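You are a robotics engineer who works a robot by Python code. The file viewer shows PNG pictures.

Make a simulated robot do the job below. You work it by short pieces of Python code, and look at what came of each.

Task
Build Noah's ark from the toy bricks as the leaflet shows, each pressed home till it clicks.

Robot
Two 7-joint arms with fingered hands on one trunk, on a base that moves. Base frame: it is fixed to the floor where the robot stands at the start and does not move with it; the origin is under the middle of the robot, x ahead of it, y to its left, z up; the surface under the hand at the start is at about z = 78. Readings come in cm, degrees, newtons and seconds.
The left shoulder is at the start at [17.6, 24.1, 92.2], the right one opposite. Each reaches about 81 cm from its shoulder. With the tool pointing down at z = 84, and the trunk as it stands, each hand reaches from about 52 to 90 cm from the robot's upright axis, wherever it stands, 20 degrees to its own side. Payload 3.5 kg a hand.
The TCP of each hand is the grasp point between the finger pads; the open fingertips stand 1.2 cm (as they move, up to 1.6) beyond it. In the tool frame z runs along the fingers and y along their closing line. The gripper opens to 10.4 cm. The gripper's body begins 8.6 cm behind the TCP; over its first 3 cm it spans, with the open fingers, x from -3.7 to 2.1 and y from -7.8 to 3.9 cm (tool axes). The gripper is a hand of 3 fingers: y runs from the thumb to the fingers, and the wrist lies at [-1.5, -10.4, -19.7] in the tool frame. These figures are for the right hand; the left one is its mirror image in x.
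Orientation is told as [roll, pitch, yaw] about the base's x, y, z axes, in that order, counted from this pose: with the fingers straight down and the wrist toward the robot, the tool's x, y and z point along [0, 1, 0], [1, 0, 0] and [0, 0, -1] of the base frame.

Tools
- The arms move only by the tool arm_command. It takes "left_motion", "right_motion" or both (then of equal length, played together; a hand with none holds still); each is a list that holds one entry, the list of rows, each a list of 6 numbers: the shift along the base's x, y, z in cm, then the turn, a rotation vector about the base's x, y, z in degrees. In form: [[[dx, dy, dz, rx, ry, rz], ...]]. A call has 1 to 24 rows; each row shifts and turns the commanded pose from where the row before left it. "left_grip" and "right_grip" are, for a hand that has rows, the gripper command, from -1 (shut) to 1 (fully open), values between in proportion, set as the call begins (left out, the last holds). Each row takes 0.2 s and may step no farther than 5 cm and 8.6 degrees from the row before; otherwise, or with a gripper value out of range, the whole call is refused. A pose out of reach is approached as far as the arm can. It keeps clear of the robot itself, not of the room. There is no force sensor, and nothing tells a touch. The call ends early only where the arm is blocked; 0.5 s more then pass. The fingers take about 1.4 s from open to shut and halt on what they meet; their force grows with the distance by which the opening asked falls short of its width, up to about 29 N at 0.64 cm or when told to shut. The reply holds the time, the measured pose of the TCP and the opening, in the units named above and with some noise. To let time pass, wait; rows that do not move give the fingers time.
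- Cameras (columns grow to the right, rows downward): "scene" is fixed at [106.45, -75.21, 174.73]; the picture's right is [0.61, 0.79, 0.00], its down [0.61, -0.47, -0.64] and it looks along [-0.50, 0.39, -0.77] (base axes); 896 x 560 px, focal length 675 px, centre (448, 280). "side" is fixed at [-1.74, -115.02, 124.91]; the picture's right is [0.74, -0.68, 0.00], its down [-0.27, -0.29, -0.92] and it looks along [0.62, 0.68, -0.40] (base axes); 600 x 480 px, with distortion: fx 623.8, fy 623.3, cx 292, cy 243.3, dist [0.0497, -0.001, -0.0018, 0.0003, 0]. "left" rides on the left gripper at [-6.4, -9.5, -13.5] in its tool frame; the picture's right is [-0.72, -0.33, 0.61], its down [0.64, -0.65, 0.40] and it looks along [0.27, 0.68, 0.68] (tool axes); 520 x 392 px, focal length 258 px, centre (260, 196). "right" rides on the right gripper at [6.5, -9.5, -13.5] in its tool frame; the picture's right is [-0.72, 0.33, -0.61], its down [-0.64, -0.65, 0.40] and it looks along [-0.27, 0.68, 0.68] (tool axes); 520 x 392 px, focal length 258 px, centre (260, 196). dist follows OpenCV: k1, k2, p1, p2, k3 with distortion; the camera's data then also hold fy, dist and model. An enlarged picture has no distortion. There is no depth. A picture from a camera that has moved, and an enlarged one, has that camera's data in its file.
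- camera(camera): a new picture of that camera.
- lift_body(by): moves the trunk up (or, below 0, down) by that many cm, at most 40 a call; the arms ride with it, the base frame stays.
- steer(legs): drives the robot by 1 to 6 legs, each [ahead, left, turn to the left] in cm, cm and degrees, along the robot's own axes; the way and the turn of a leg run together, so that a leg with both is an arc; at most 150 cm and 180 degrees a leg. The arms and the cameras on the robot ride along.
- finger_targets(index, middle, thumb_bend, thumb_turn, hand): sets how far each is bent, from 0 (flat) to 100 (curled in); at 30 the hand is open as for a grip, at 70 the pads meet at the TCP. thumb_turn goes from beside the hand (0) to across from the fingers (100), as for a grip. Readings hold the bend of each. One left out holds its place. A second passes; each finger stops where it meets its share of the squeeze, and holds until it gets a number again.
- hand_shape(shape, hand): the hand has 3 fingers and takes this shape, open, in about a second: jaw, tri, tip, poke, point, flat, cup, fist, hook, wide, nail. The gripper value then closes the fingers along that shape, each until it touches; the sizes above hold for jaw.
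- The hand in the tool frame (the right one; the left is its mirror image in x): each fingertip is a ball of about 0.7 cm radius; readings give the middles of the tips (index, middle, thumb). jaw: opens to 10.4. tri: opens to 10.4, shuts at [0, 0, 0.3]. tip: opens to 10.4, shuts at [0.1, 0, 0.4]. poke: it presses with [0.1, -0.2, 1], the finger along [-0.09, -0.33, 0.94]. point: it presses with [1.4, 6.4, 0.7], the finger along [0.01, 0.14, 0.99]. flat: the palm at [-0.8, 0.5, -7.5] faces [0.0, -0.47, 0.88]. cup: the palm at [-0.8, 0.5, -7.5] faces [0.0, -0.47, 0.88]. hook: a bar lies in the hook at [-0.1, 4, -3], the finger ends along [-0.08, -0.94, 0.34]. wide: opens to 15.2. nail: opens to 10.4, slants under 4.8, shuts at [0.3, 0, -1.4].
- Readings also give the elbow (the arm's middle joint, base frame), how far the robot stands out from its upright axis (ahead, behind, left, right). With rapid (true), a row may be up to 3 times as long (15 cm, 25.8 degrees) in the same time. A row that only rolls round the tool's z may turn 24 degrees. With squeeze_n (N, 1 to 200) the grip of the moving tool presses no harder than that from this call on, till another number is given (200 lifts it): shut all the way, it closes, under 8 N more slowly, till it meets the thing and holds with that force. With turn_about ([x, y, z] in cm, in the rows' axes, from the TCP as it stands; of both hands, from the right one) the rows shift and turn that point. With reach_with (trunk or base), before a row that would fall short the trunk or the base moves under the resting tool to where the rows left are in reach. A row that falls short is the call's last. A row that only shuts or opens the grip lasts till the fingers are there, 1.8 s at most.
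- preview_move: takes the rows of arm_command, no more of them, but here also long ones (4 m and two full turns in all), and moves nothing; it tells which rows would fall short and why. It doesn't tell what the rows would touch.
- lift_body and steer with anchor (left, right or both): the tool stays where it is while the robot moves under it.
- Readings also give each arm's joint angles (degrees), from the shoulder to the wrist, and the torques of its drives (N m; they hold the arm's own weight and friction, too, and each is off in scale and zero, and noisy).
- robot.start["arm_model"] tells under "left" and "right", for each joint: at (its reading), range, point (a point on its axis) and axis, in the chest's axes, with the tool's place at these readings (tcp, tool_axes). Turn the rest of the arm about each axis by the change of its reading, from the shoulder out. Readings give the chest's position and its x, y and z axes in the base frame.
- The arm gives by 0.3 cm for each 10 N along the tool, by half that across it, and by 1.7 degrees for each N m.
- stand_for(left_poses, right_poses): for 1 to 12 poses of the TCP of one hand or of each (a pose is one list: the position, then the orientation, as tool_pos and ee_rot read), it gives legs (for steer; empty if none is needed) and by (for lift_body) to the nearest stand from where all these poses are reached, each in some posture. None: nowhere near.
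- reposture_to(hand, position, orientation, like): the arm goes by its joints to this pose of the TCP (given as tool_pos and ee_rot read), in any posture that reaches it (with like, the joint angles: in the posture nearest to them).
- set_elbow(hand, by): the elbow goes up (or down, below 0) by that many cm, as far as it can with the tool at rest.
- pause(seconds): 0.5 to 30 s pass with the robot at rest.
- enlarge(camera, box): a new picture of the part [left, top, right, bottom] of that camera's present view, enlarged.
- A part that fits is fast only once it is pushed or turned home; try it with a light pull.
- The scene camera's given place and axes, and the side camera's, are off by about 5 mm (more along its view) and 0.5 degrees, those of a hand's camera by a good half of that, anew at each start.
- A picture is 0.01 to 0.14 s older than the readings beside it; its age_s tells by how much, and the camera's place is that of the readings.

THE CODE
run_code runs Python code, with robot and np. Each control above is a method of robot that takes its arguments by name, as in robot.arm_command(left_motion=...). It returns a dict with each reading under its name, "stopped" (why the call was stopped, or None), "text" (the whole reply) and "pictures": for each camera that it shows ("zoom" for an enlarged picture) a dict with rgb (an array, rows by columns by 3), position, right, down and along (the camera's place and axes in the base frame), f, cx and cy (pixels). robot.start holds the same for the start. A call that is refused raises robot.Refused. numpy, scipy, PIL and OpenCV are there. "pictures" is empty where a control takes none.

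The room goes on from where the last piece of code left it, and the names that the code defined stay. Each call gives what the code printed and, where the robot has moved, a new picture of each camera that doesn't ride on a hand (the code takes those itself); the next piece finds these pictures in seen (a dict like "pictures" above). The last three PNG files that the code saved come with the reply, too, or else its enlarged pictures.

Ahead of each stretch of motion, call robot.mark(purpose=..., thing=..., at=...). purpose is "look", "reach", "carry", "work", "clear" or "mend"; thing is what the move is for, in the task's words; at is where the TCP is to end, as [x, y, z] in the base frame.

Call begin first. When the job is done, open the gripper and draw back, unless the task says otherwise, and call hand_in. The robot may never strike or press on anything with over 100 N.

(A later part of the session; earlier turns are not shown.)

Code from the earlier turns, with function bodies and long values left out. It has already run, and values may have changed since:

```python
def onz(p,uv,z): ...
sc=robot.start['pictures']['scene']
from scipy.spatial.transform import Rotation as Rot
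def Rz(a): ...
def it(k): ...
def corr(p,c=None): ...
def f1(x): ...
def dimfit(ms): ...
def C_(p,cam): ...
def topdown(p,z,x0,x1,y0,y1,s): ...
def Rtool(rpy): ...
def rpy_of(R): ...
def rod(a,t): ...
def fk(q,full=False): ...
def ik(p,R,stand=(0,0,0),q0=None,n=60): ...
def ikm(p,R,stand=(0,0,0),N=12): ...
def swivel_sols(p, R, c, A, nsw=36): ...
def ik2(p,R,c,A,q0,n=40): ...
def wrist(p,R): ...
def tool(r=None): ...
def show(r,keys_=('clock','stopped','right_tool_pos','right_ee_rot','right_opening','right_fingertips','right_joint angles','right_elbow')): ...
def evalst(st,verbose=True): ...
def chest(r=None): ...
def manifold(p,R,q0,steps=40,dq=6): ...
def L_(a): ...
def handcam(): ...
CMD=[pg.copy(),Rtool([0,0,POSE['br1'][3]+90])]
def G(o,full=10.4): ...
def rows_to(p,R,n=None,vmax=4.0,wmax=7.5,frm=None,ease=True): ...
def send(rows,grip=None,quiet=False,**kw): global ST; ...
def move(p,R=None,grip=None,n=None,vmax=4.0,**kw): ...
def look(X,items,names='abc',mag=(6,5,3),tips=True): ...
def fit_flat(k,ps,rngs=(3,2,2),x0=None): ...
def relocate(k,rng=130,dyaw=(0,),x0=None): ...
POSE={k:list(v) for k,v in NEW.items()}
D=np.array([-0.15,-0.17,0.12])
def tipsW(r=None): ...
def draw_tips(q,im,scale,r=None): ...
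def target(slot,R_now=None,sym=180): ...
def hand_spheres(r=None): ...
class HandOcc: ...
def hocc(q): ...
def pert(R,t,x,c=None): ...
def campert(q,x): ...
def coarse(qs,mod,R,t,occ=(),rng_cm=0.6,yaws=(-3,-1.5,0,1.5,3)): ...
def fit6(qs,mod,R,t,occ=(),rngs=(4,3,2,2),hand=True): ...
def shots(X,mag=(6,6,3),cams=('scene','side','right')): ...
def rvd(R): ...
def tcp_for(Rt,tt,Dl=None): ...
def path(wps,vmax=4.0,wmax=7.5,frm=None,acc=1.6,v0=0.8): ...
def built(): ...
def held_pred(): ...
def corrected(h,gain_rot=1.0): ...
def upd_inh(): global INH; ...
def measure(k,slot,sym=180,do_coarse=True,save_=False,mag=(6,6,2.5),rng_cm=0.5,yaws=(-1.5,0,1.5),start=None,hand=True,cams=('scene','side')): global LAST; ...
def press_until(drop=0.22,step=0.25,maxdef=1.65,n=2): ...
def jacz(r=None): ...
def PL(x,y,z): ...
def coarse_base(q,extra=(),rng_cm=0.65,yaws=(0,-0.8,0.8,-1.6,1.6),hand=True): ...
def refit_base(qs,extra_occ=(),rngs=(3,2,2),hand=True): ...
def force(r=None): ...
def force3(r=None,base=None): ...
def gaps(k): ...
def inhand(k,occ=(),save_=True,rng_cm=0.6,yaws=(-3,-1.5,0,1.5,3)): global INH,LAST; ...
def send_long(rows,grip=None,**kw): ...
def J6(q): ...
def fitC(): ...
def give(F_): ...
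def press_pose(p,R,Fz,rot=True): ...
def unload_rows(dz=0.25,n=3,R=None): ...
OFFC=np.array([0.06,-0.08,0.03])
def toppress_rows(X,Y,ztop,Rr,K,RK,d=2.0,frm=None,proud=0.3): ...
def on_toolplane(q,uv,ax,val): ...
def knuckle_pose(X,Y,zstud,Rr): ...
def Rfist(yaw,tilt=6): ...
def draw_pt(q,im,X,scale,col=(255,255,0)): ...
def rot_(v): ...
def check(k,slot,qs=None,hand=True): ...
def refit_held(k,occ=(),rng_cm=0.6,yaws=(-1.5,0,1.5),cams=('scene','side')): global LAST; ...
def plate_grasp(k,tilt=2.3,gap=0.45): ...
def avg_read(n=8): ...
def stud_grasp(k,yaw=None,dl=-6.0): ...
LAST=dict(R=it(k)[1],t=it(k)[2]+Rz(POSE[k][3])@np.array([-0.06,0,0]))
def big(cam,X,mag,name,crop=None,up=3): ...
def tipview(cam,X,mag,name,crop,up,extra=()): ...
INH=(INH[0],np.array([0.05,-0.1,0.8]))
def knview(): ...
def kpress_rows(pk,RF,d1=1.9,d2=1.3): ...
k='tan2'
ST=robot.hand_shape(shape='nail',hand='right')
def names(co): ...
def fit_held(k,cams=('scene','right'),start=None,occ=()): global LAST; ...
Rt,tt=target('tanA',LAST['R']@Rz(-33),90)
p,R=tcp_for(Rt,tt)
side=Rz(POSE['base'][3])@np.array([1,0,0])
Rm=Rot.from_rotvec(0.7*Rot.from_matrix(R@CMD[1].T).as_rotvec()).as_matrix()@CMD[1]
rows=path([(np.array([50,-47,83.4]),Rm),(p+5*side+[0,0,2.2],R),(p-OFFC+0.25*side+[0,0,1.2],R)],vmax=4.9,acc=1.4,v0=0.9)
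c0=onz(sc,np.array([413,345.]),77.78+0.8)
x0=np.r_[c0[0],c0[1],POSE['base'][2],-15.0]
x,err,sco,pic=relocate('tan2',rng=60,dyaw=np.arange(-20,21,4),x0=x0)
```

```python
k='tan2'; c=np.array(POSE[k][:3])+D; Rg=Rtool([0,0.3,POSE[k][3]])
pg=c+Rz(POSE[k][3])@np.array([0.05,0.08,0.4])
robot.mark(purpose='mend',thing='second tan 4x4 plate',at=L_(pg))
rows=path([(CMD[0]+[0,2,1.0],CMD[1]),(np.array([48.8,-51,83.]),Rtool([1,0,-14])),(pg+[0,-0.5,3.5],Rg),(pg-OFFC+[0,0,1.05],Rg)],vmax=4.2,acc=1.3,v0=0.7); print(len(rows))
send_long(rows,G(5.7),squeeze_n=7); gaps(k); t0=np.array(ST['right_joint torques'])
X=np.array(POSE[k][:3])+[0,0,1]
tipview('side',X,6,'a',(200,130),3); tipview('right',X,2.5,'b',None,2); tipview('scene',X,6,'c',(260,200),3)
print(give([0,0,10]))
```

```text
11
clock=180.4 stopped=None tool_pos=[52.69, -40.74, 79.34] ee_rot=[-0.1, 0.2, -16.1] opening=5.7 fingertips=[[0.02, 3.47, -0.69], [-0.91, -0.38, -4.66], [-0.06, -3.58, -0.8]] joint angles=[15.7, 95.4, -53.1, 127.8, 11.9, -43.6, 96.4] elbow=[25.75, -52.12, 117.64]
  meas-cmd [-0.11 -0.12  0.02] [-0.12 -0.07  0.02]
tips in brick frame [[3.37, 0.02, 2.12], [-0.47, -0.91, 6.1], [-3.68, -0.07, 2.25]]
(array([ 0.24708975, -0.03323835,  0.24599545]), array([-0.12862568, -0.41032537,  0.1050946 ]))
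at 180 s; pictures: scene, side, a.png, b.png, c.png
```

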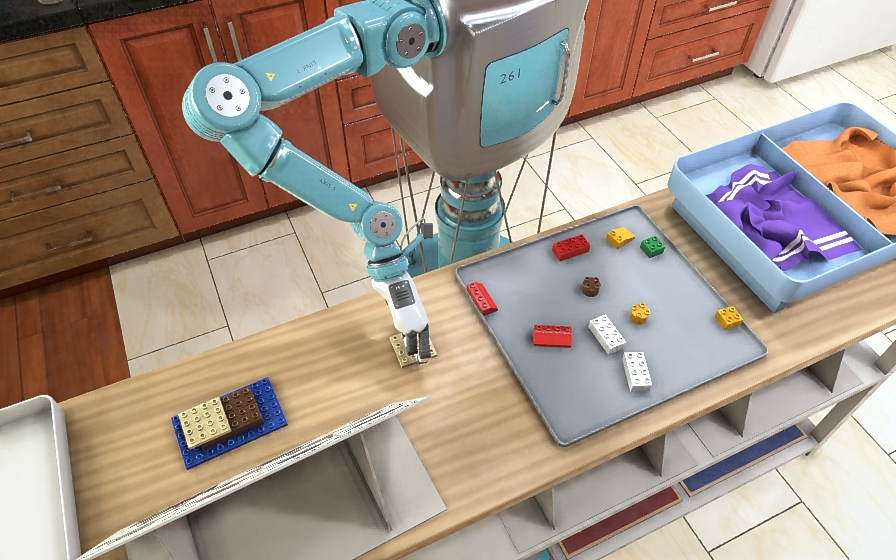

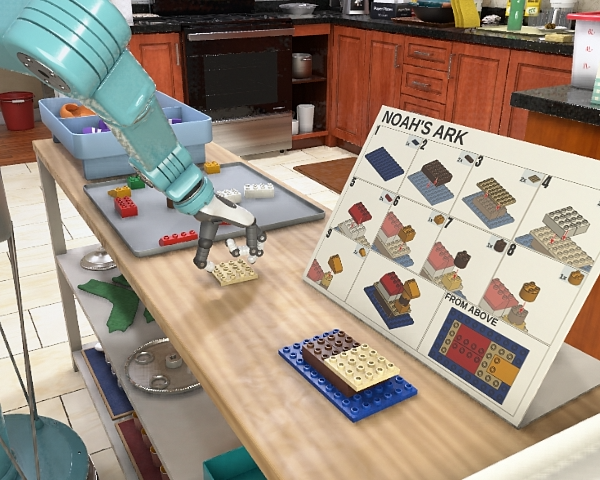

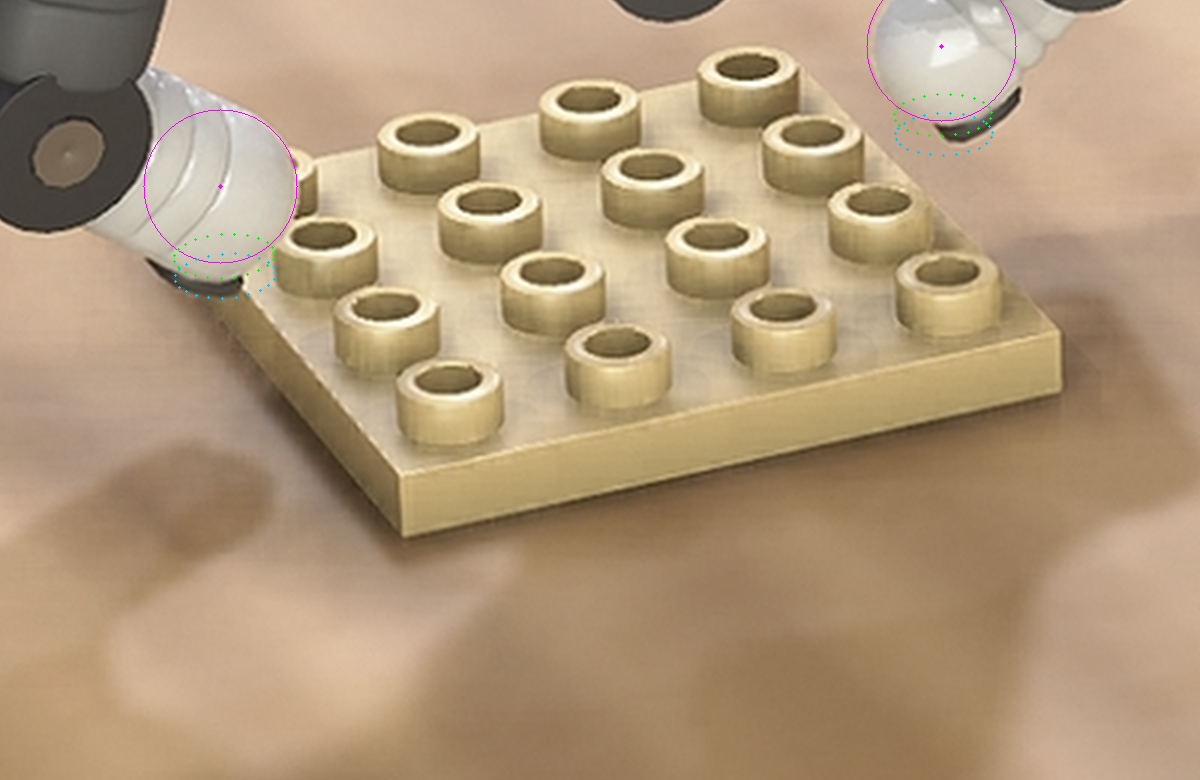

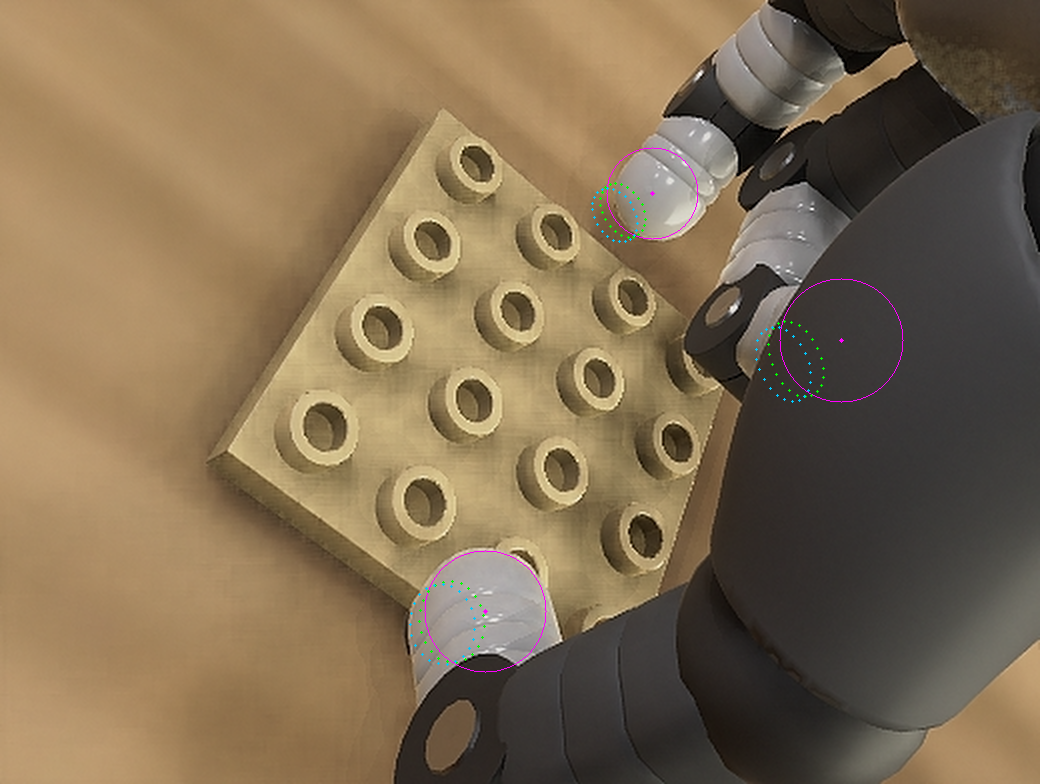

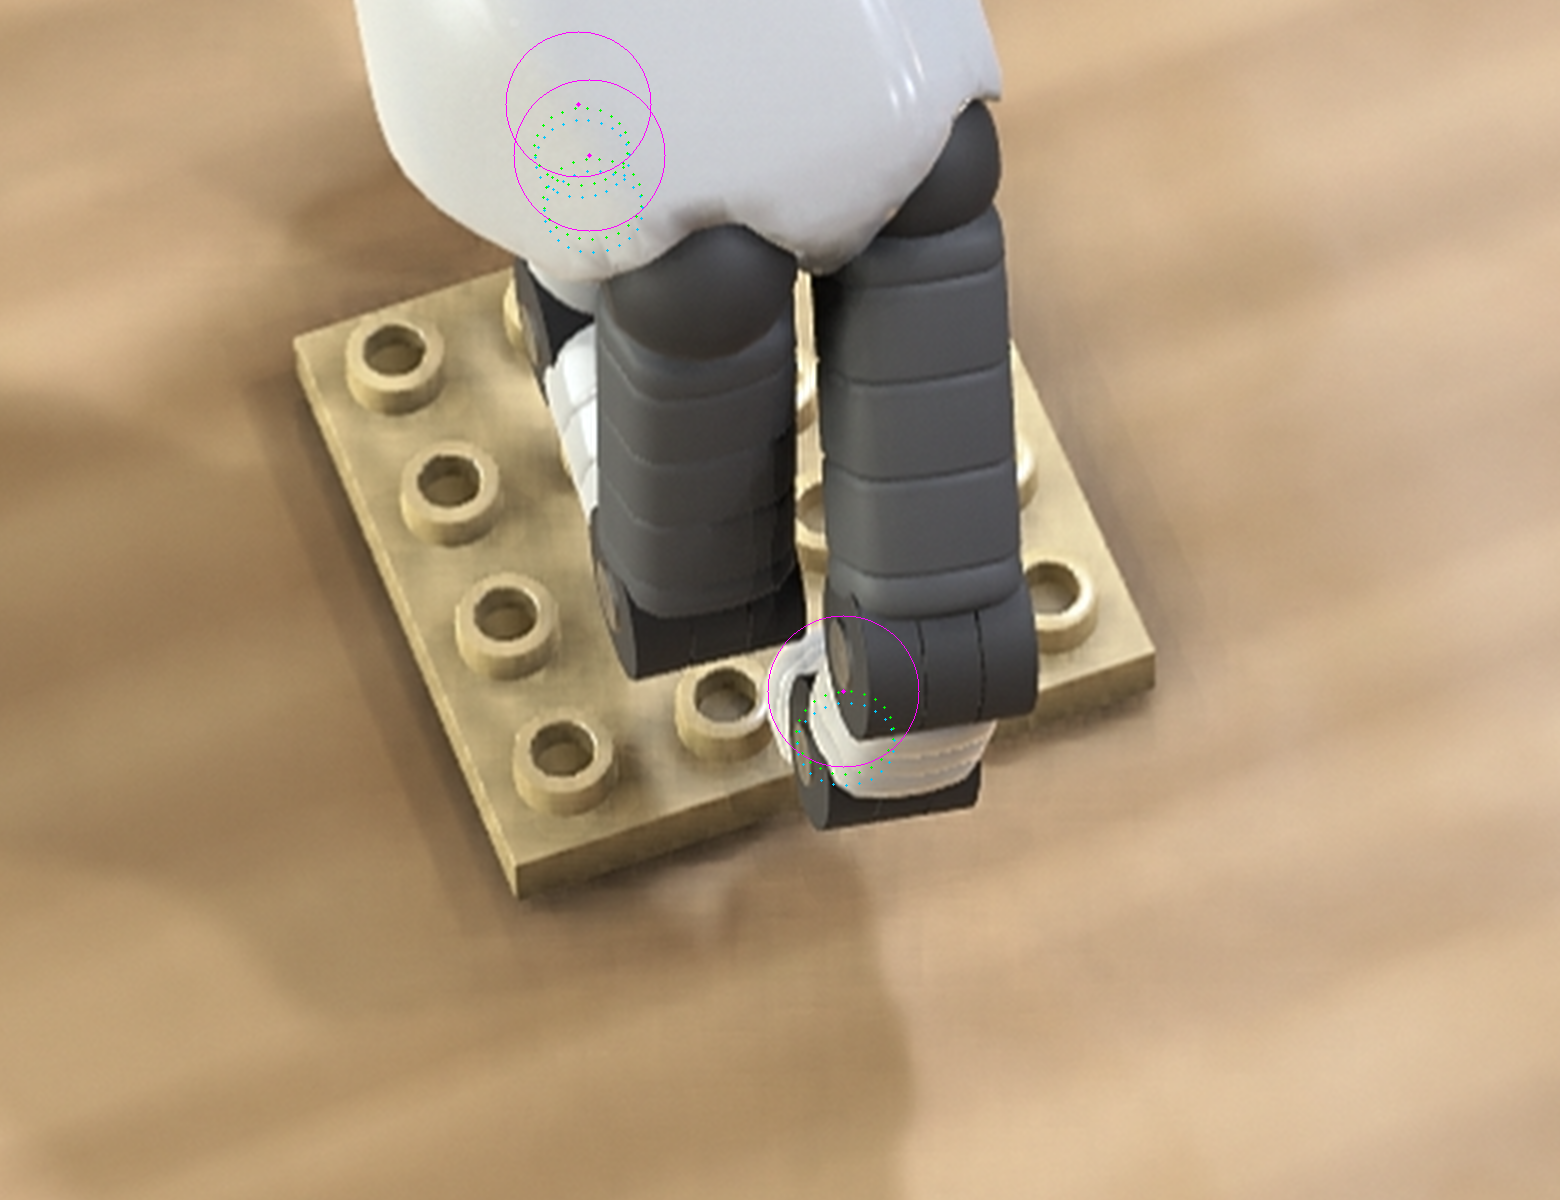

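```python
dv=Rz(POSE[k][3])@np.array([0.08,0.22,0])
robot.mark(purpose='reach',thing='second tan 4x4 plate',at=L_(pg))
send([L_(np.r_[dv+[0,0,-0.4],0,0,0]),[0,0,-0.4,0,0,0],[0,0,-0.25,0,0,0],[0,0,-0.18,0,0,0]]); gaps(k); print(force3())
send([[0]*6],G(4.9),squeeze_n=7); gaps(k); print(force3())
tipview('side',X,6,'a',(200,130),4); tipview('right',X,2.5,'b',None,2)
```

```text
clock=181.7 stopped=None tool_pos=[53.0, -40.51, 78.2] ee_rot=[0.0, 0.1, -16.0] opening=5.65 fingertips=[[0.07, 3.6, -0.67], [-0.91, -0.38, -4.66], [0.01, -3.72, -0.8]] joint angles=[15.3, 93.0, -53.4, 126.2, 10.4, -43.8, 96.1] elbow=[25.83, -52.34, 116.24]
  meas-cmd [ 0.06 -0.08  0.11] [-0.06 -0.19  0.12]
tips in brick frame [[3.73, 0.38, 0.96], [-0.24, -0.61, 4.96], [-3.59, 0.3, 1.11]]
(array([1.5, 0.8, 1.9]), array([-0.17,  0.31,  0.03, -0.11, -0.  ,  0.12, -0.01]))
clock=182.5 stopped=None tool_pos=[52.99, -40.55, 78.22] ee_rot=[-0.1, 0.1, -16.0] opening=5.64 fingertips=[[-0.04, 3.49, -0.79], [-0.89, -0.25, -5.12], [0.06, -3.55, -0.94]] joint angles=[15.2, 93.0, -53.4, 126.2, 10.4, -43.8, 96.2] elbow=[25.83, -52.34, 116.24]
  meas-cmd [ 0.05 -0.12  0.13] [-0.15 -0.16  0.12]
tips in brick frame [[3.62, 0.23, 1.1], [-0.11, -0.62, 5.44], [-3.42, 0.31, 1.27]]
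(array([2. , 0.1, 1.3]), array([ 0.07, -0.05,  0.17, -0.03,  0.08,  0.  , -0.09]))
at 182 s; pictures: scene, side, a.png, b.png
```

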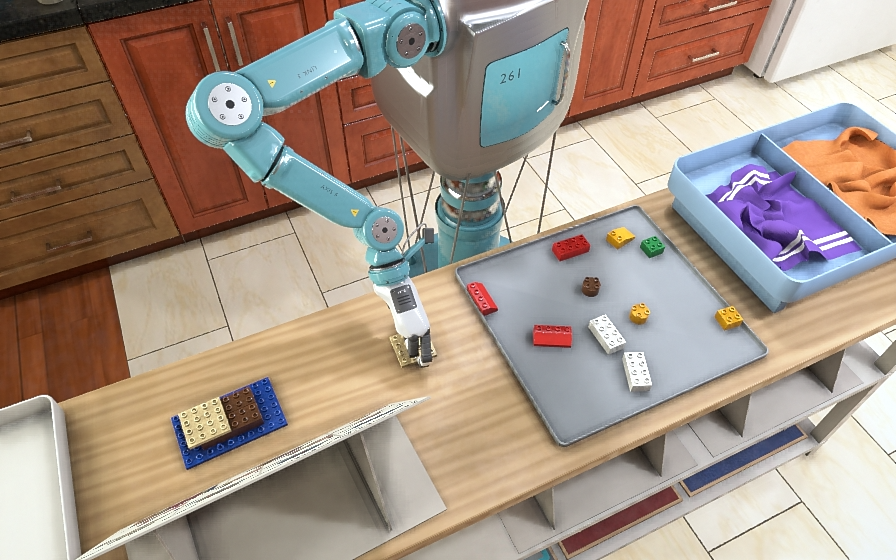

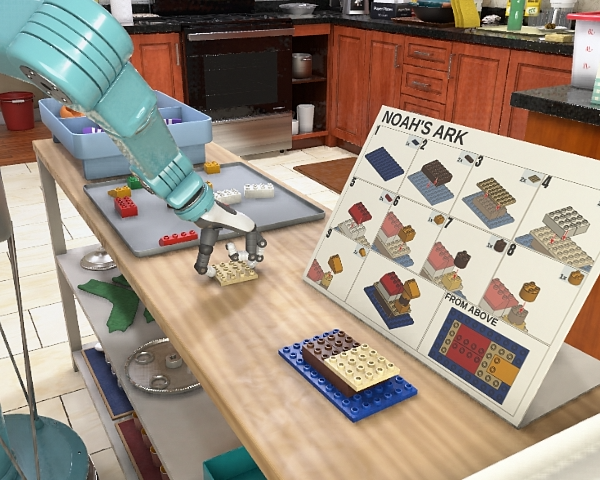

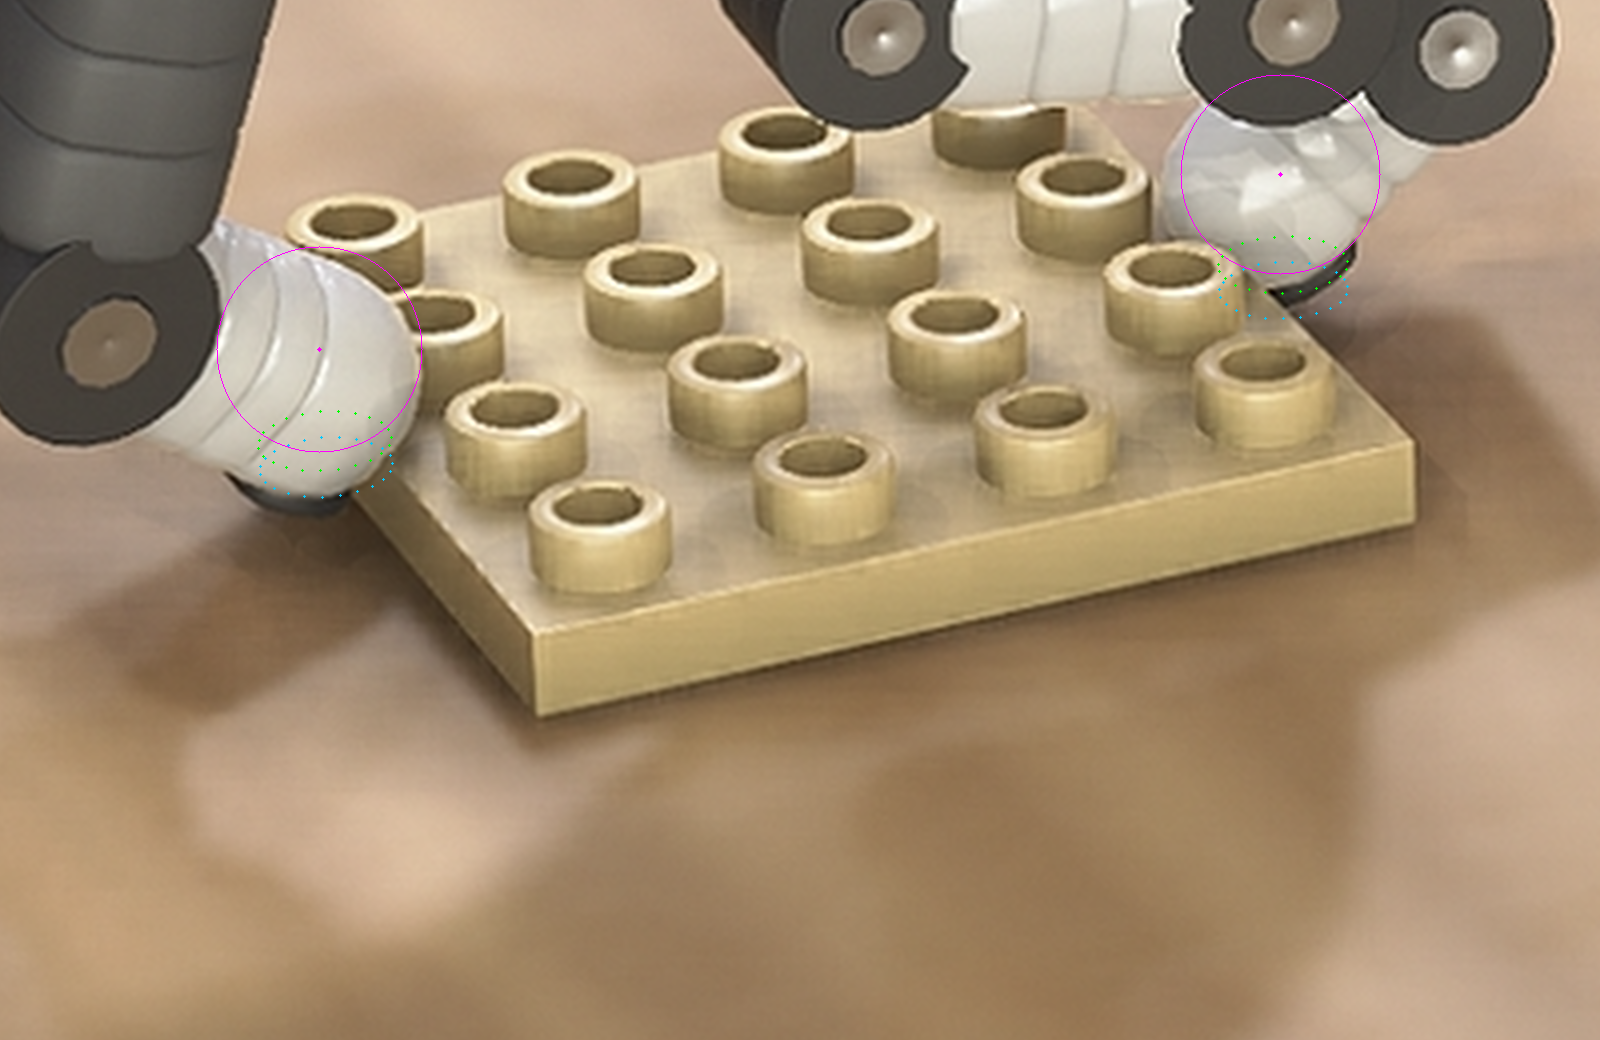

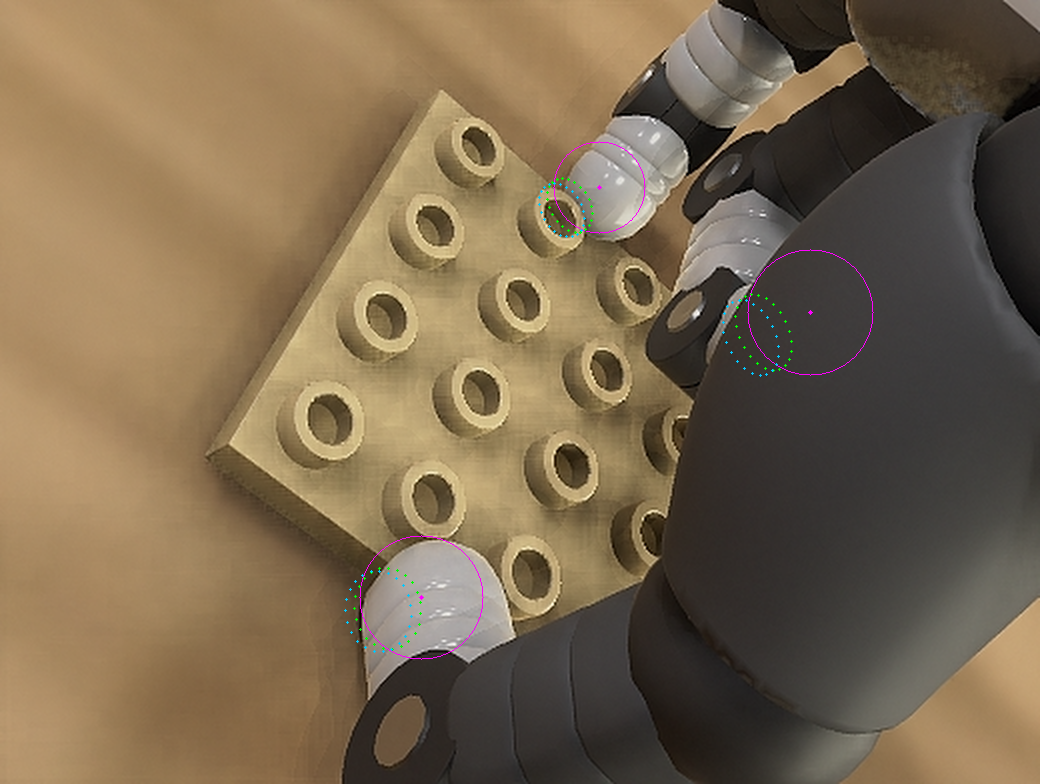

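```python
robot.mark(purpose='carry',thing='second tan 4x4 plate',at=L_(PL(3.2,0,3.7)))
send([[0.01,0,0.09,0,0,0]]*4); print(force3())
inhand(k,rng_cm=0.5,yaws=(-1,0,1),save_=False); print(np.round(Rz(POSE[k][3]).T@rvd(LAST['R']@it(k)[1].T),2))
print('tips in plate frame',np.round((tipsW()-D-LAST['t'])@LAST['R'],2).tolist())
q=tipview('side',X,6,'a',(200,130),4)
```

```text
clock=183.8 stopped=None tool_pos=[52.9, -40.55, 78.32] ee_rot=[0.0, 0.3, -16.0] opening=5.6 fingertips=[[-0.03, 3.45, -0.79], [-0.91, -0.28, -5.53], [-0.03, -3.48, -0.9]] joint angles=[15.3, 93.4, -53.2, 126.6, 11.0, -43.9, 96.0] elbow=[26.11, -52.23, 116.6]
  meas-cmd [-0.08 -0.12 -0.13] [-0.   -0.    0.12]
(array([ 0.4,  0.5, -1. ]), array([-0.18,  0.05,  0.12, -0.01, -0.02,  0.02, -0.03]))
moved by [-0.08  0.04  0.  ] [-0.18 -0.06 -0.11] [('scene', 440, 0.49), ('side', 688, 0.28)] [0.01 0.01 0.01 0.15 0.15 0.13]
in hand [-0.21 -0.13  0.42]
[-0.15 -0.11 -0.11]
tips in plate frame [[3.59, 0.19, 1.18], [-0.1, -0.71, 5.95], [-3.34, 0.17, 1.34]]
at 184 s; pictures: scene, side, a.png
```

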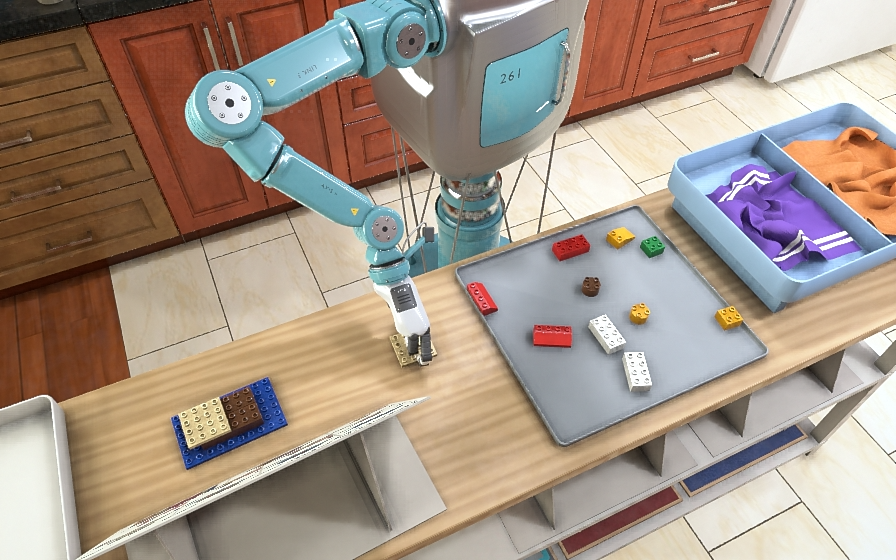

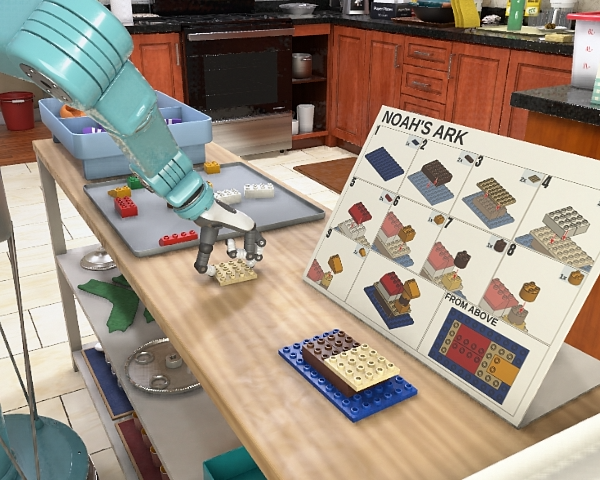

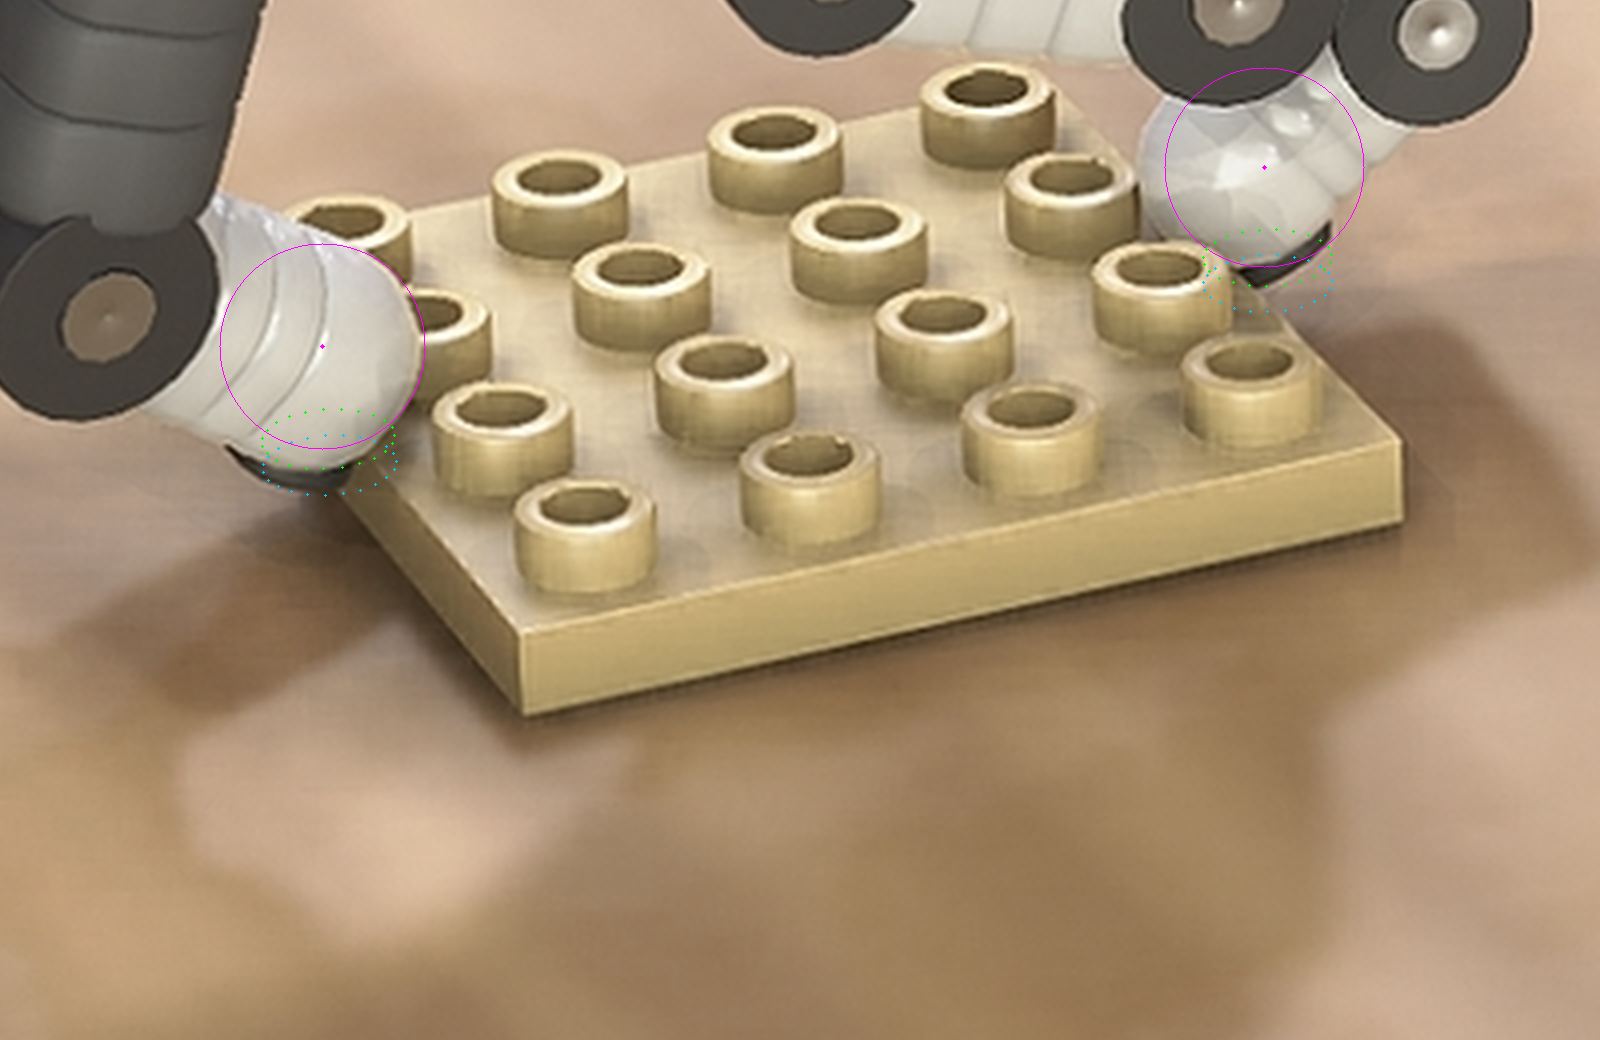

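```python
send([[0,0,0.1,0,0,0],[0,0,0.1,0,0,0],[0,0,0.15,0,0,0]])
inhand(k,rng_cm=0.5,yaws=(-1,0,1),save_=False); print(np.round(Rz(POSE[k][3]).T@rvd(LAST['R']@it(k)[1].T),2))
print('tips in plate frame',np.round((tipsW()-D-LAST['t'])@LAST['R'],2).tolist())
q=tipview('side',X,6,'a',(200,130),4)
```

```text
clock=184.7 stopped=None tool_pos=[52.89, -40.44, 78.71] ee_rot=[0.0, 0.2, -16.0] opening=5.6 fingertips=[[-0.03, 3.45, -0.79], [-0.93, -0.21, -5.89], [-0.03, -3.48, -0.9]] joint angles=[15.4, 94.0, -53.1, 127.2, 11.2, -44.0, 96.2] elbow=[26.02, -52.18, 116.89]
  meas-cmd [-0.09 -0.01 -0.09] [-0.03 -0.1   0.12]
moved by [-0.14  0.1   0.32] [-2.12  0.58 -0.44] [('scene', 419, 0.64), ('side', 511, 0.88)] [0.01 0.01 0.01 0.24 0.21 0.17]
in hand [-0.28 -0.16  0.49]
[-2.2  -0.04 -0.44]
tips in plate frame [[3.62, 0.24, 1.27], [-0.01, -0.89, 6.35], [-3.31, 0.17, 1.41]]
at 185 s; pictures: scene, side, a.png
```

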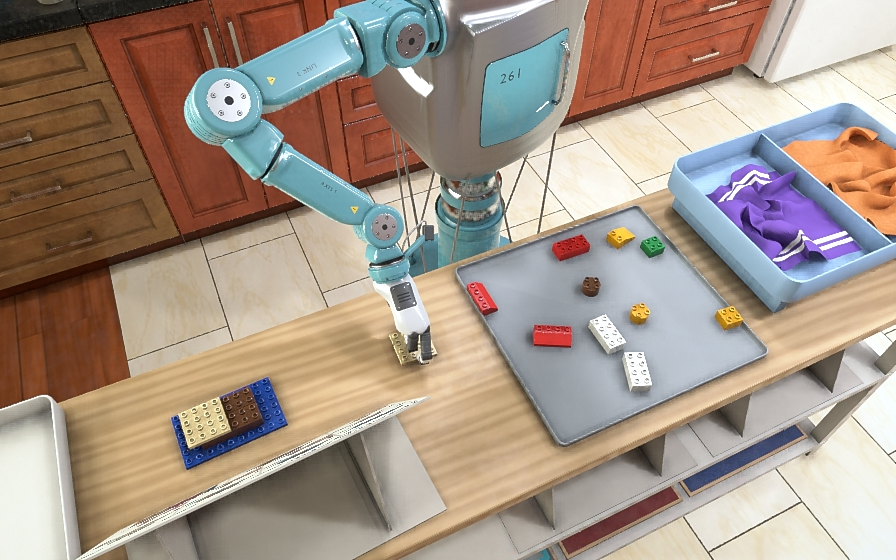

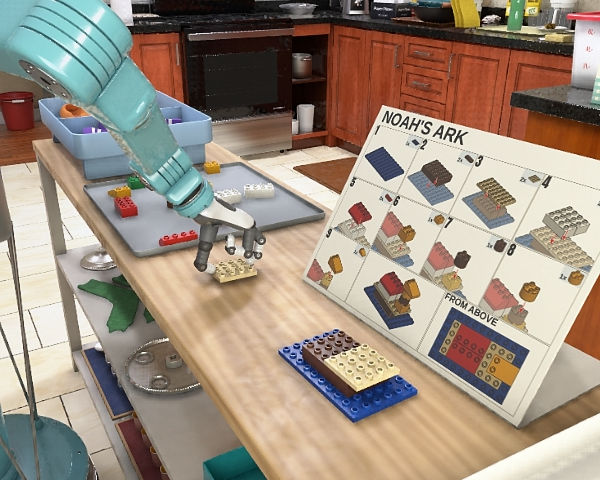

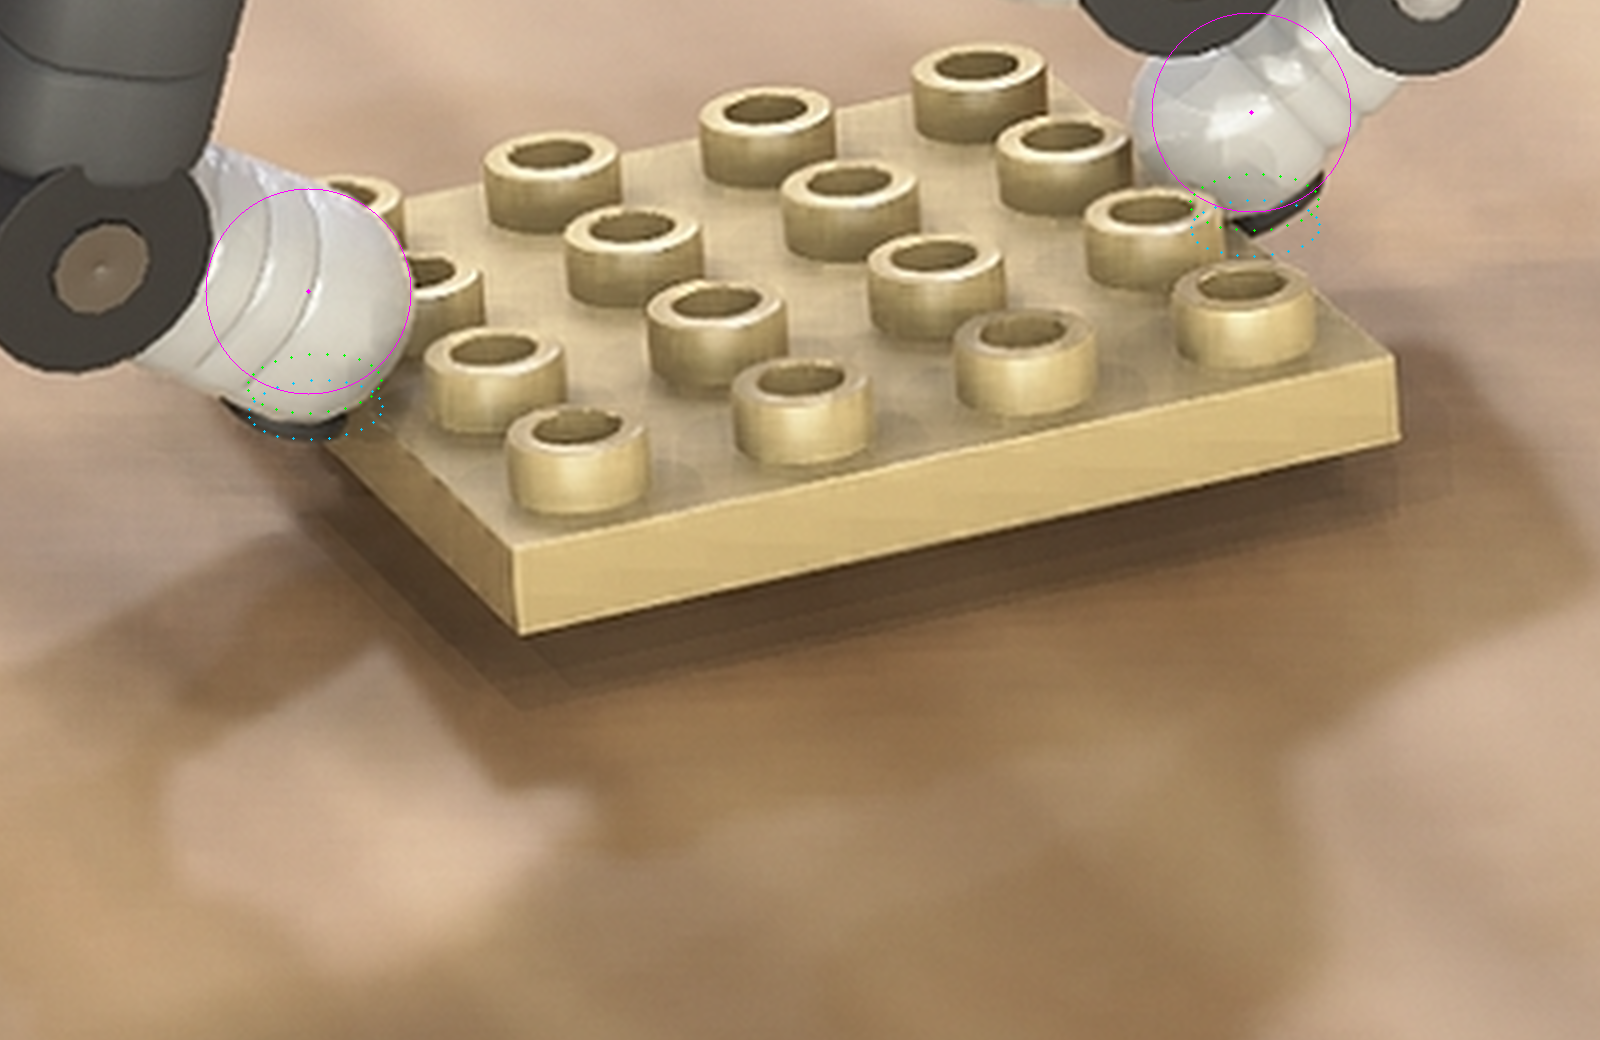

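```python
Rp_=Rz(POSE[k][3]); LAST['R']=Rot.from_rotvec(np.radians(Rp_@np.array([-0.9,0,0]))).as_matrix()@LAST['R']; upd_inh()
Rt,tt=target('tanA',LAST['R'],90); p,R=tcp_for(Rt,tt); print(p,rpy_of(R))
side=Rz(POSE['base'][3])@np.array([1,0,0]); off=np.array([-0.12,-0.05,0.03])
Rm=Rot.from_rotvec(0.5*Rot.from_matrix(R@CMD[1].T).as_rotvec()).as_matrix()@CMD[1]
rows=path([(np.array([50.3,-49,80.9]),Rm),(p+8*side+[0,0,1.7],R),(p-off+0.15*side+[0,0,0.95],R)],vmax=4.6,acc=1.25,v0=0.9); print(len(rows),np.round(np.linalg.norm(np.array(rows)[:,:3],axis=1),1))
send_long(rows)
measure(k,'tanA',90,save_=True,rng_cm=0.6);
```

```text
[ 47.16769769 -68.60030161  80.95966884] [ 3.09849017  0.21991619 -9.35581274]
10 [0.8 2.  3.1 4.3 4.3 4.3 4.3 3.1 2.  0.8]
clock=187.2 stopped=None tool_pos=[47.22, -68.47, 81.9] ee_rot=[3.2, -0.1, -9.3] opening=5.19 fingertips=[[0.0, 3.05, -1.09], [-0.91, -0.31, -4.72], [0.0, -3.17, -1.25]] joint angles=[44.4, 100.0, -87.7, 68.1, -1.4, 28.8, 101.1] elbow=[22.82, -52.23, 119.23]
  meas-cmd [-0.09 -0.07  0.02] [ 0.05 -0.33  0.06]
base moved [-0. -0.  0.  0.] 0.5 | held-seat [ 0.033 -0.431  0.605] turn [-0.46  0.32 -0.14] [('scene', 344, 0.8), ('side', 367, 0.98)] sd [0.23 0.27 0.15]
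at 187 s; pictures: scene, side, a.png, b.png
```

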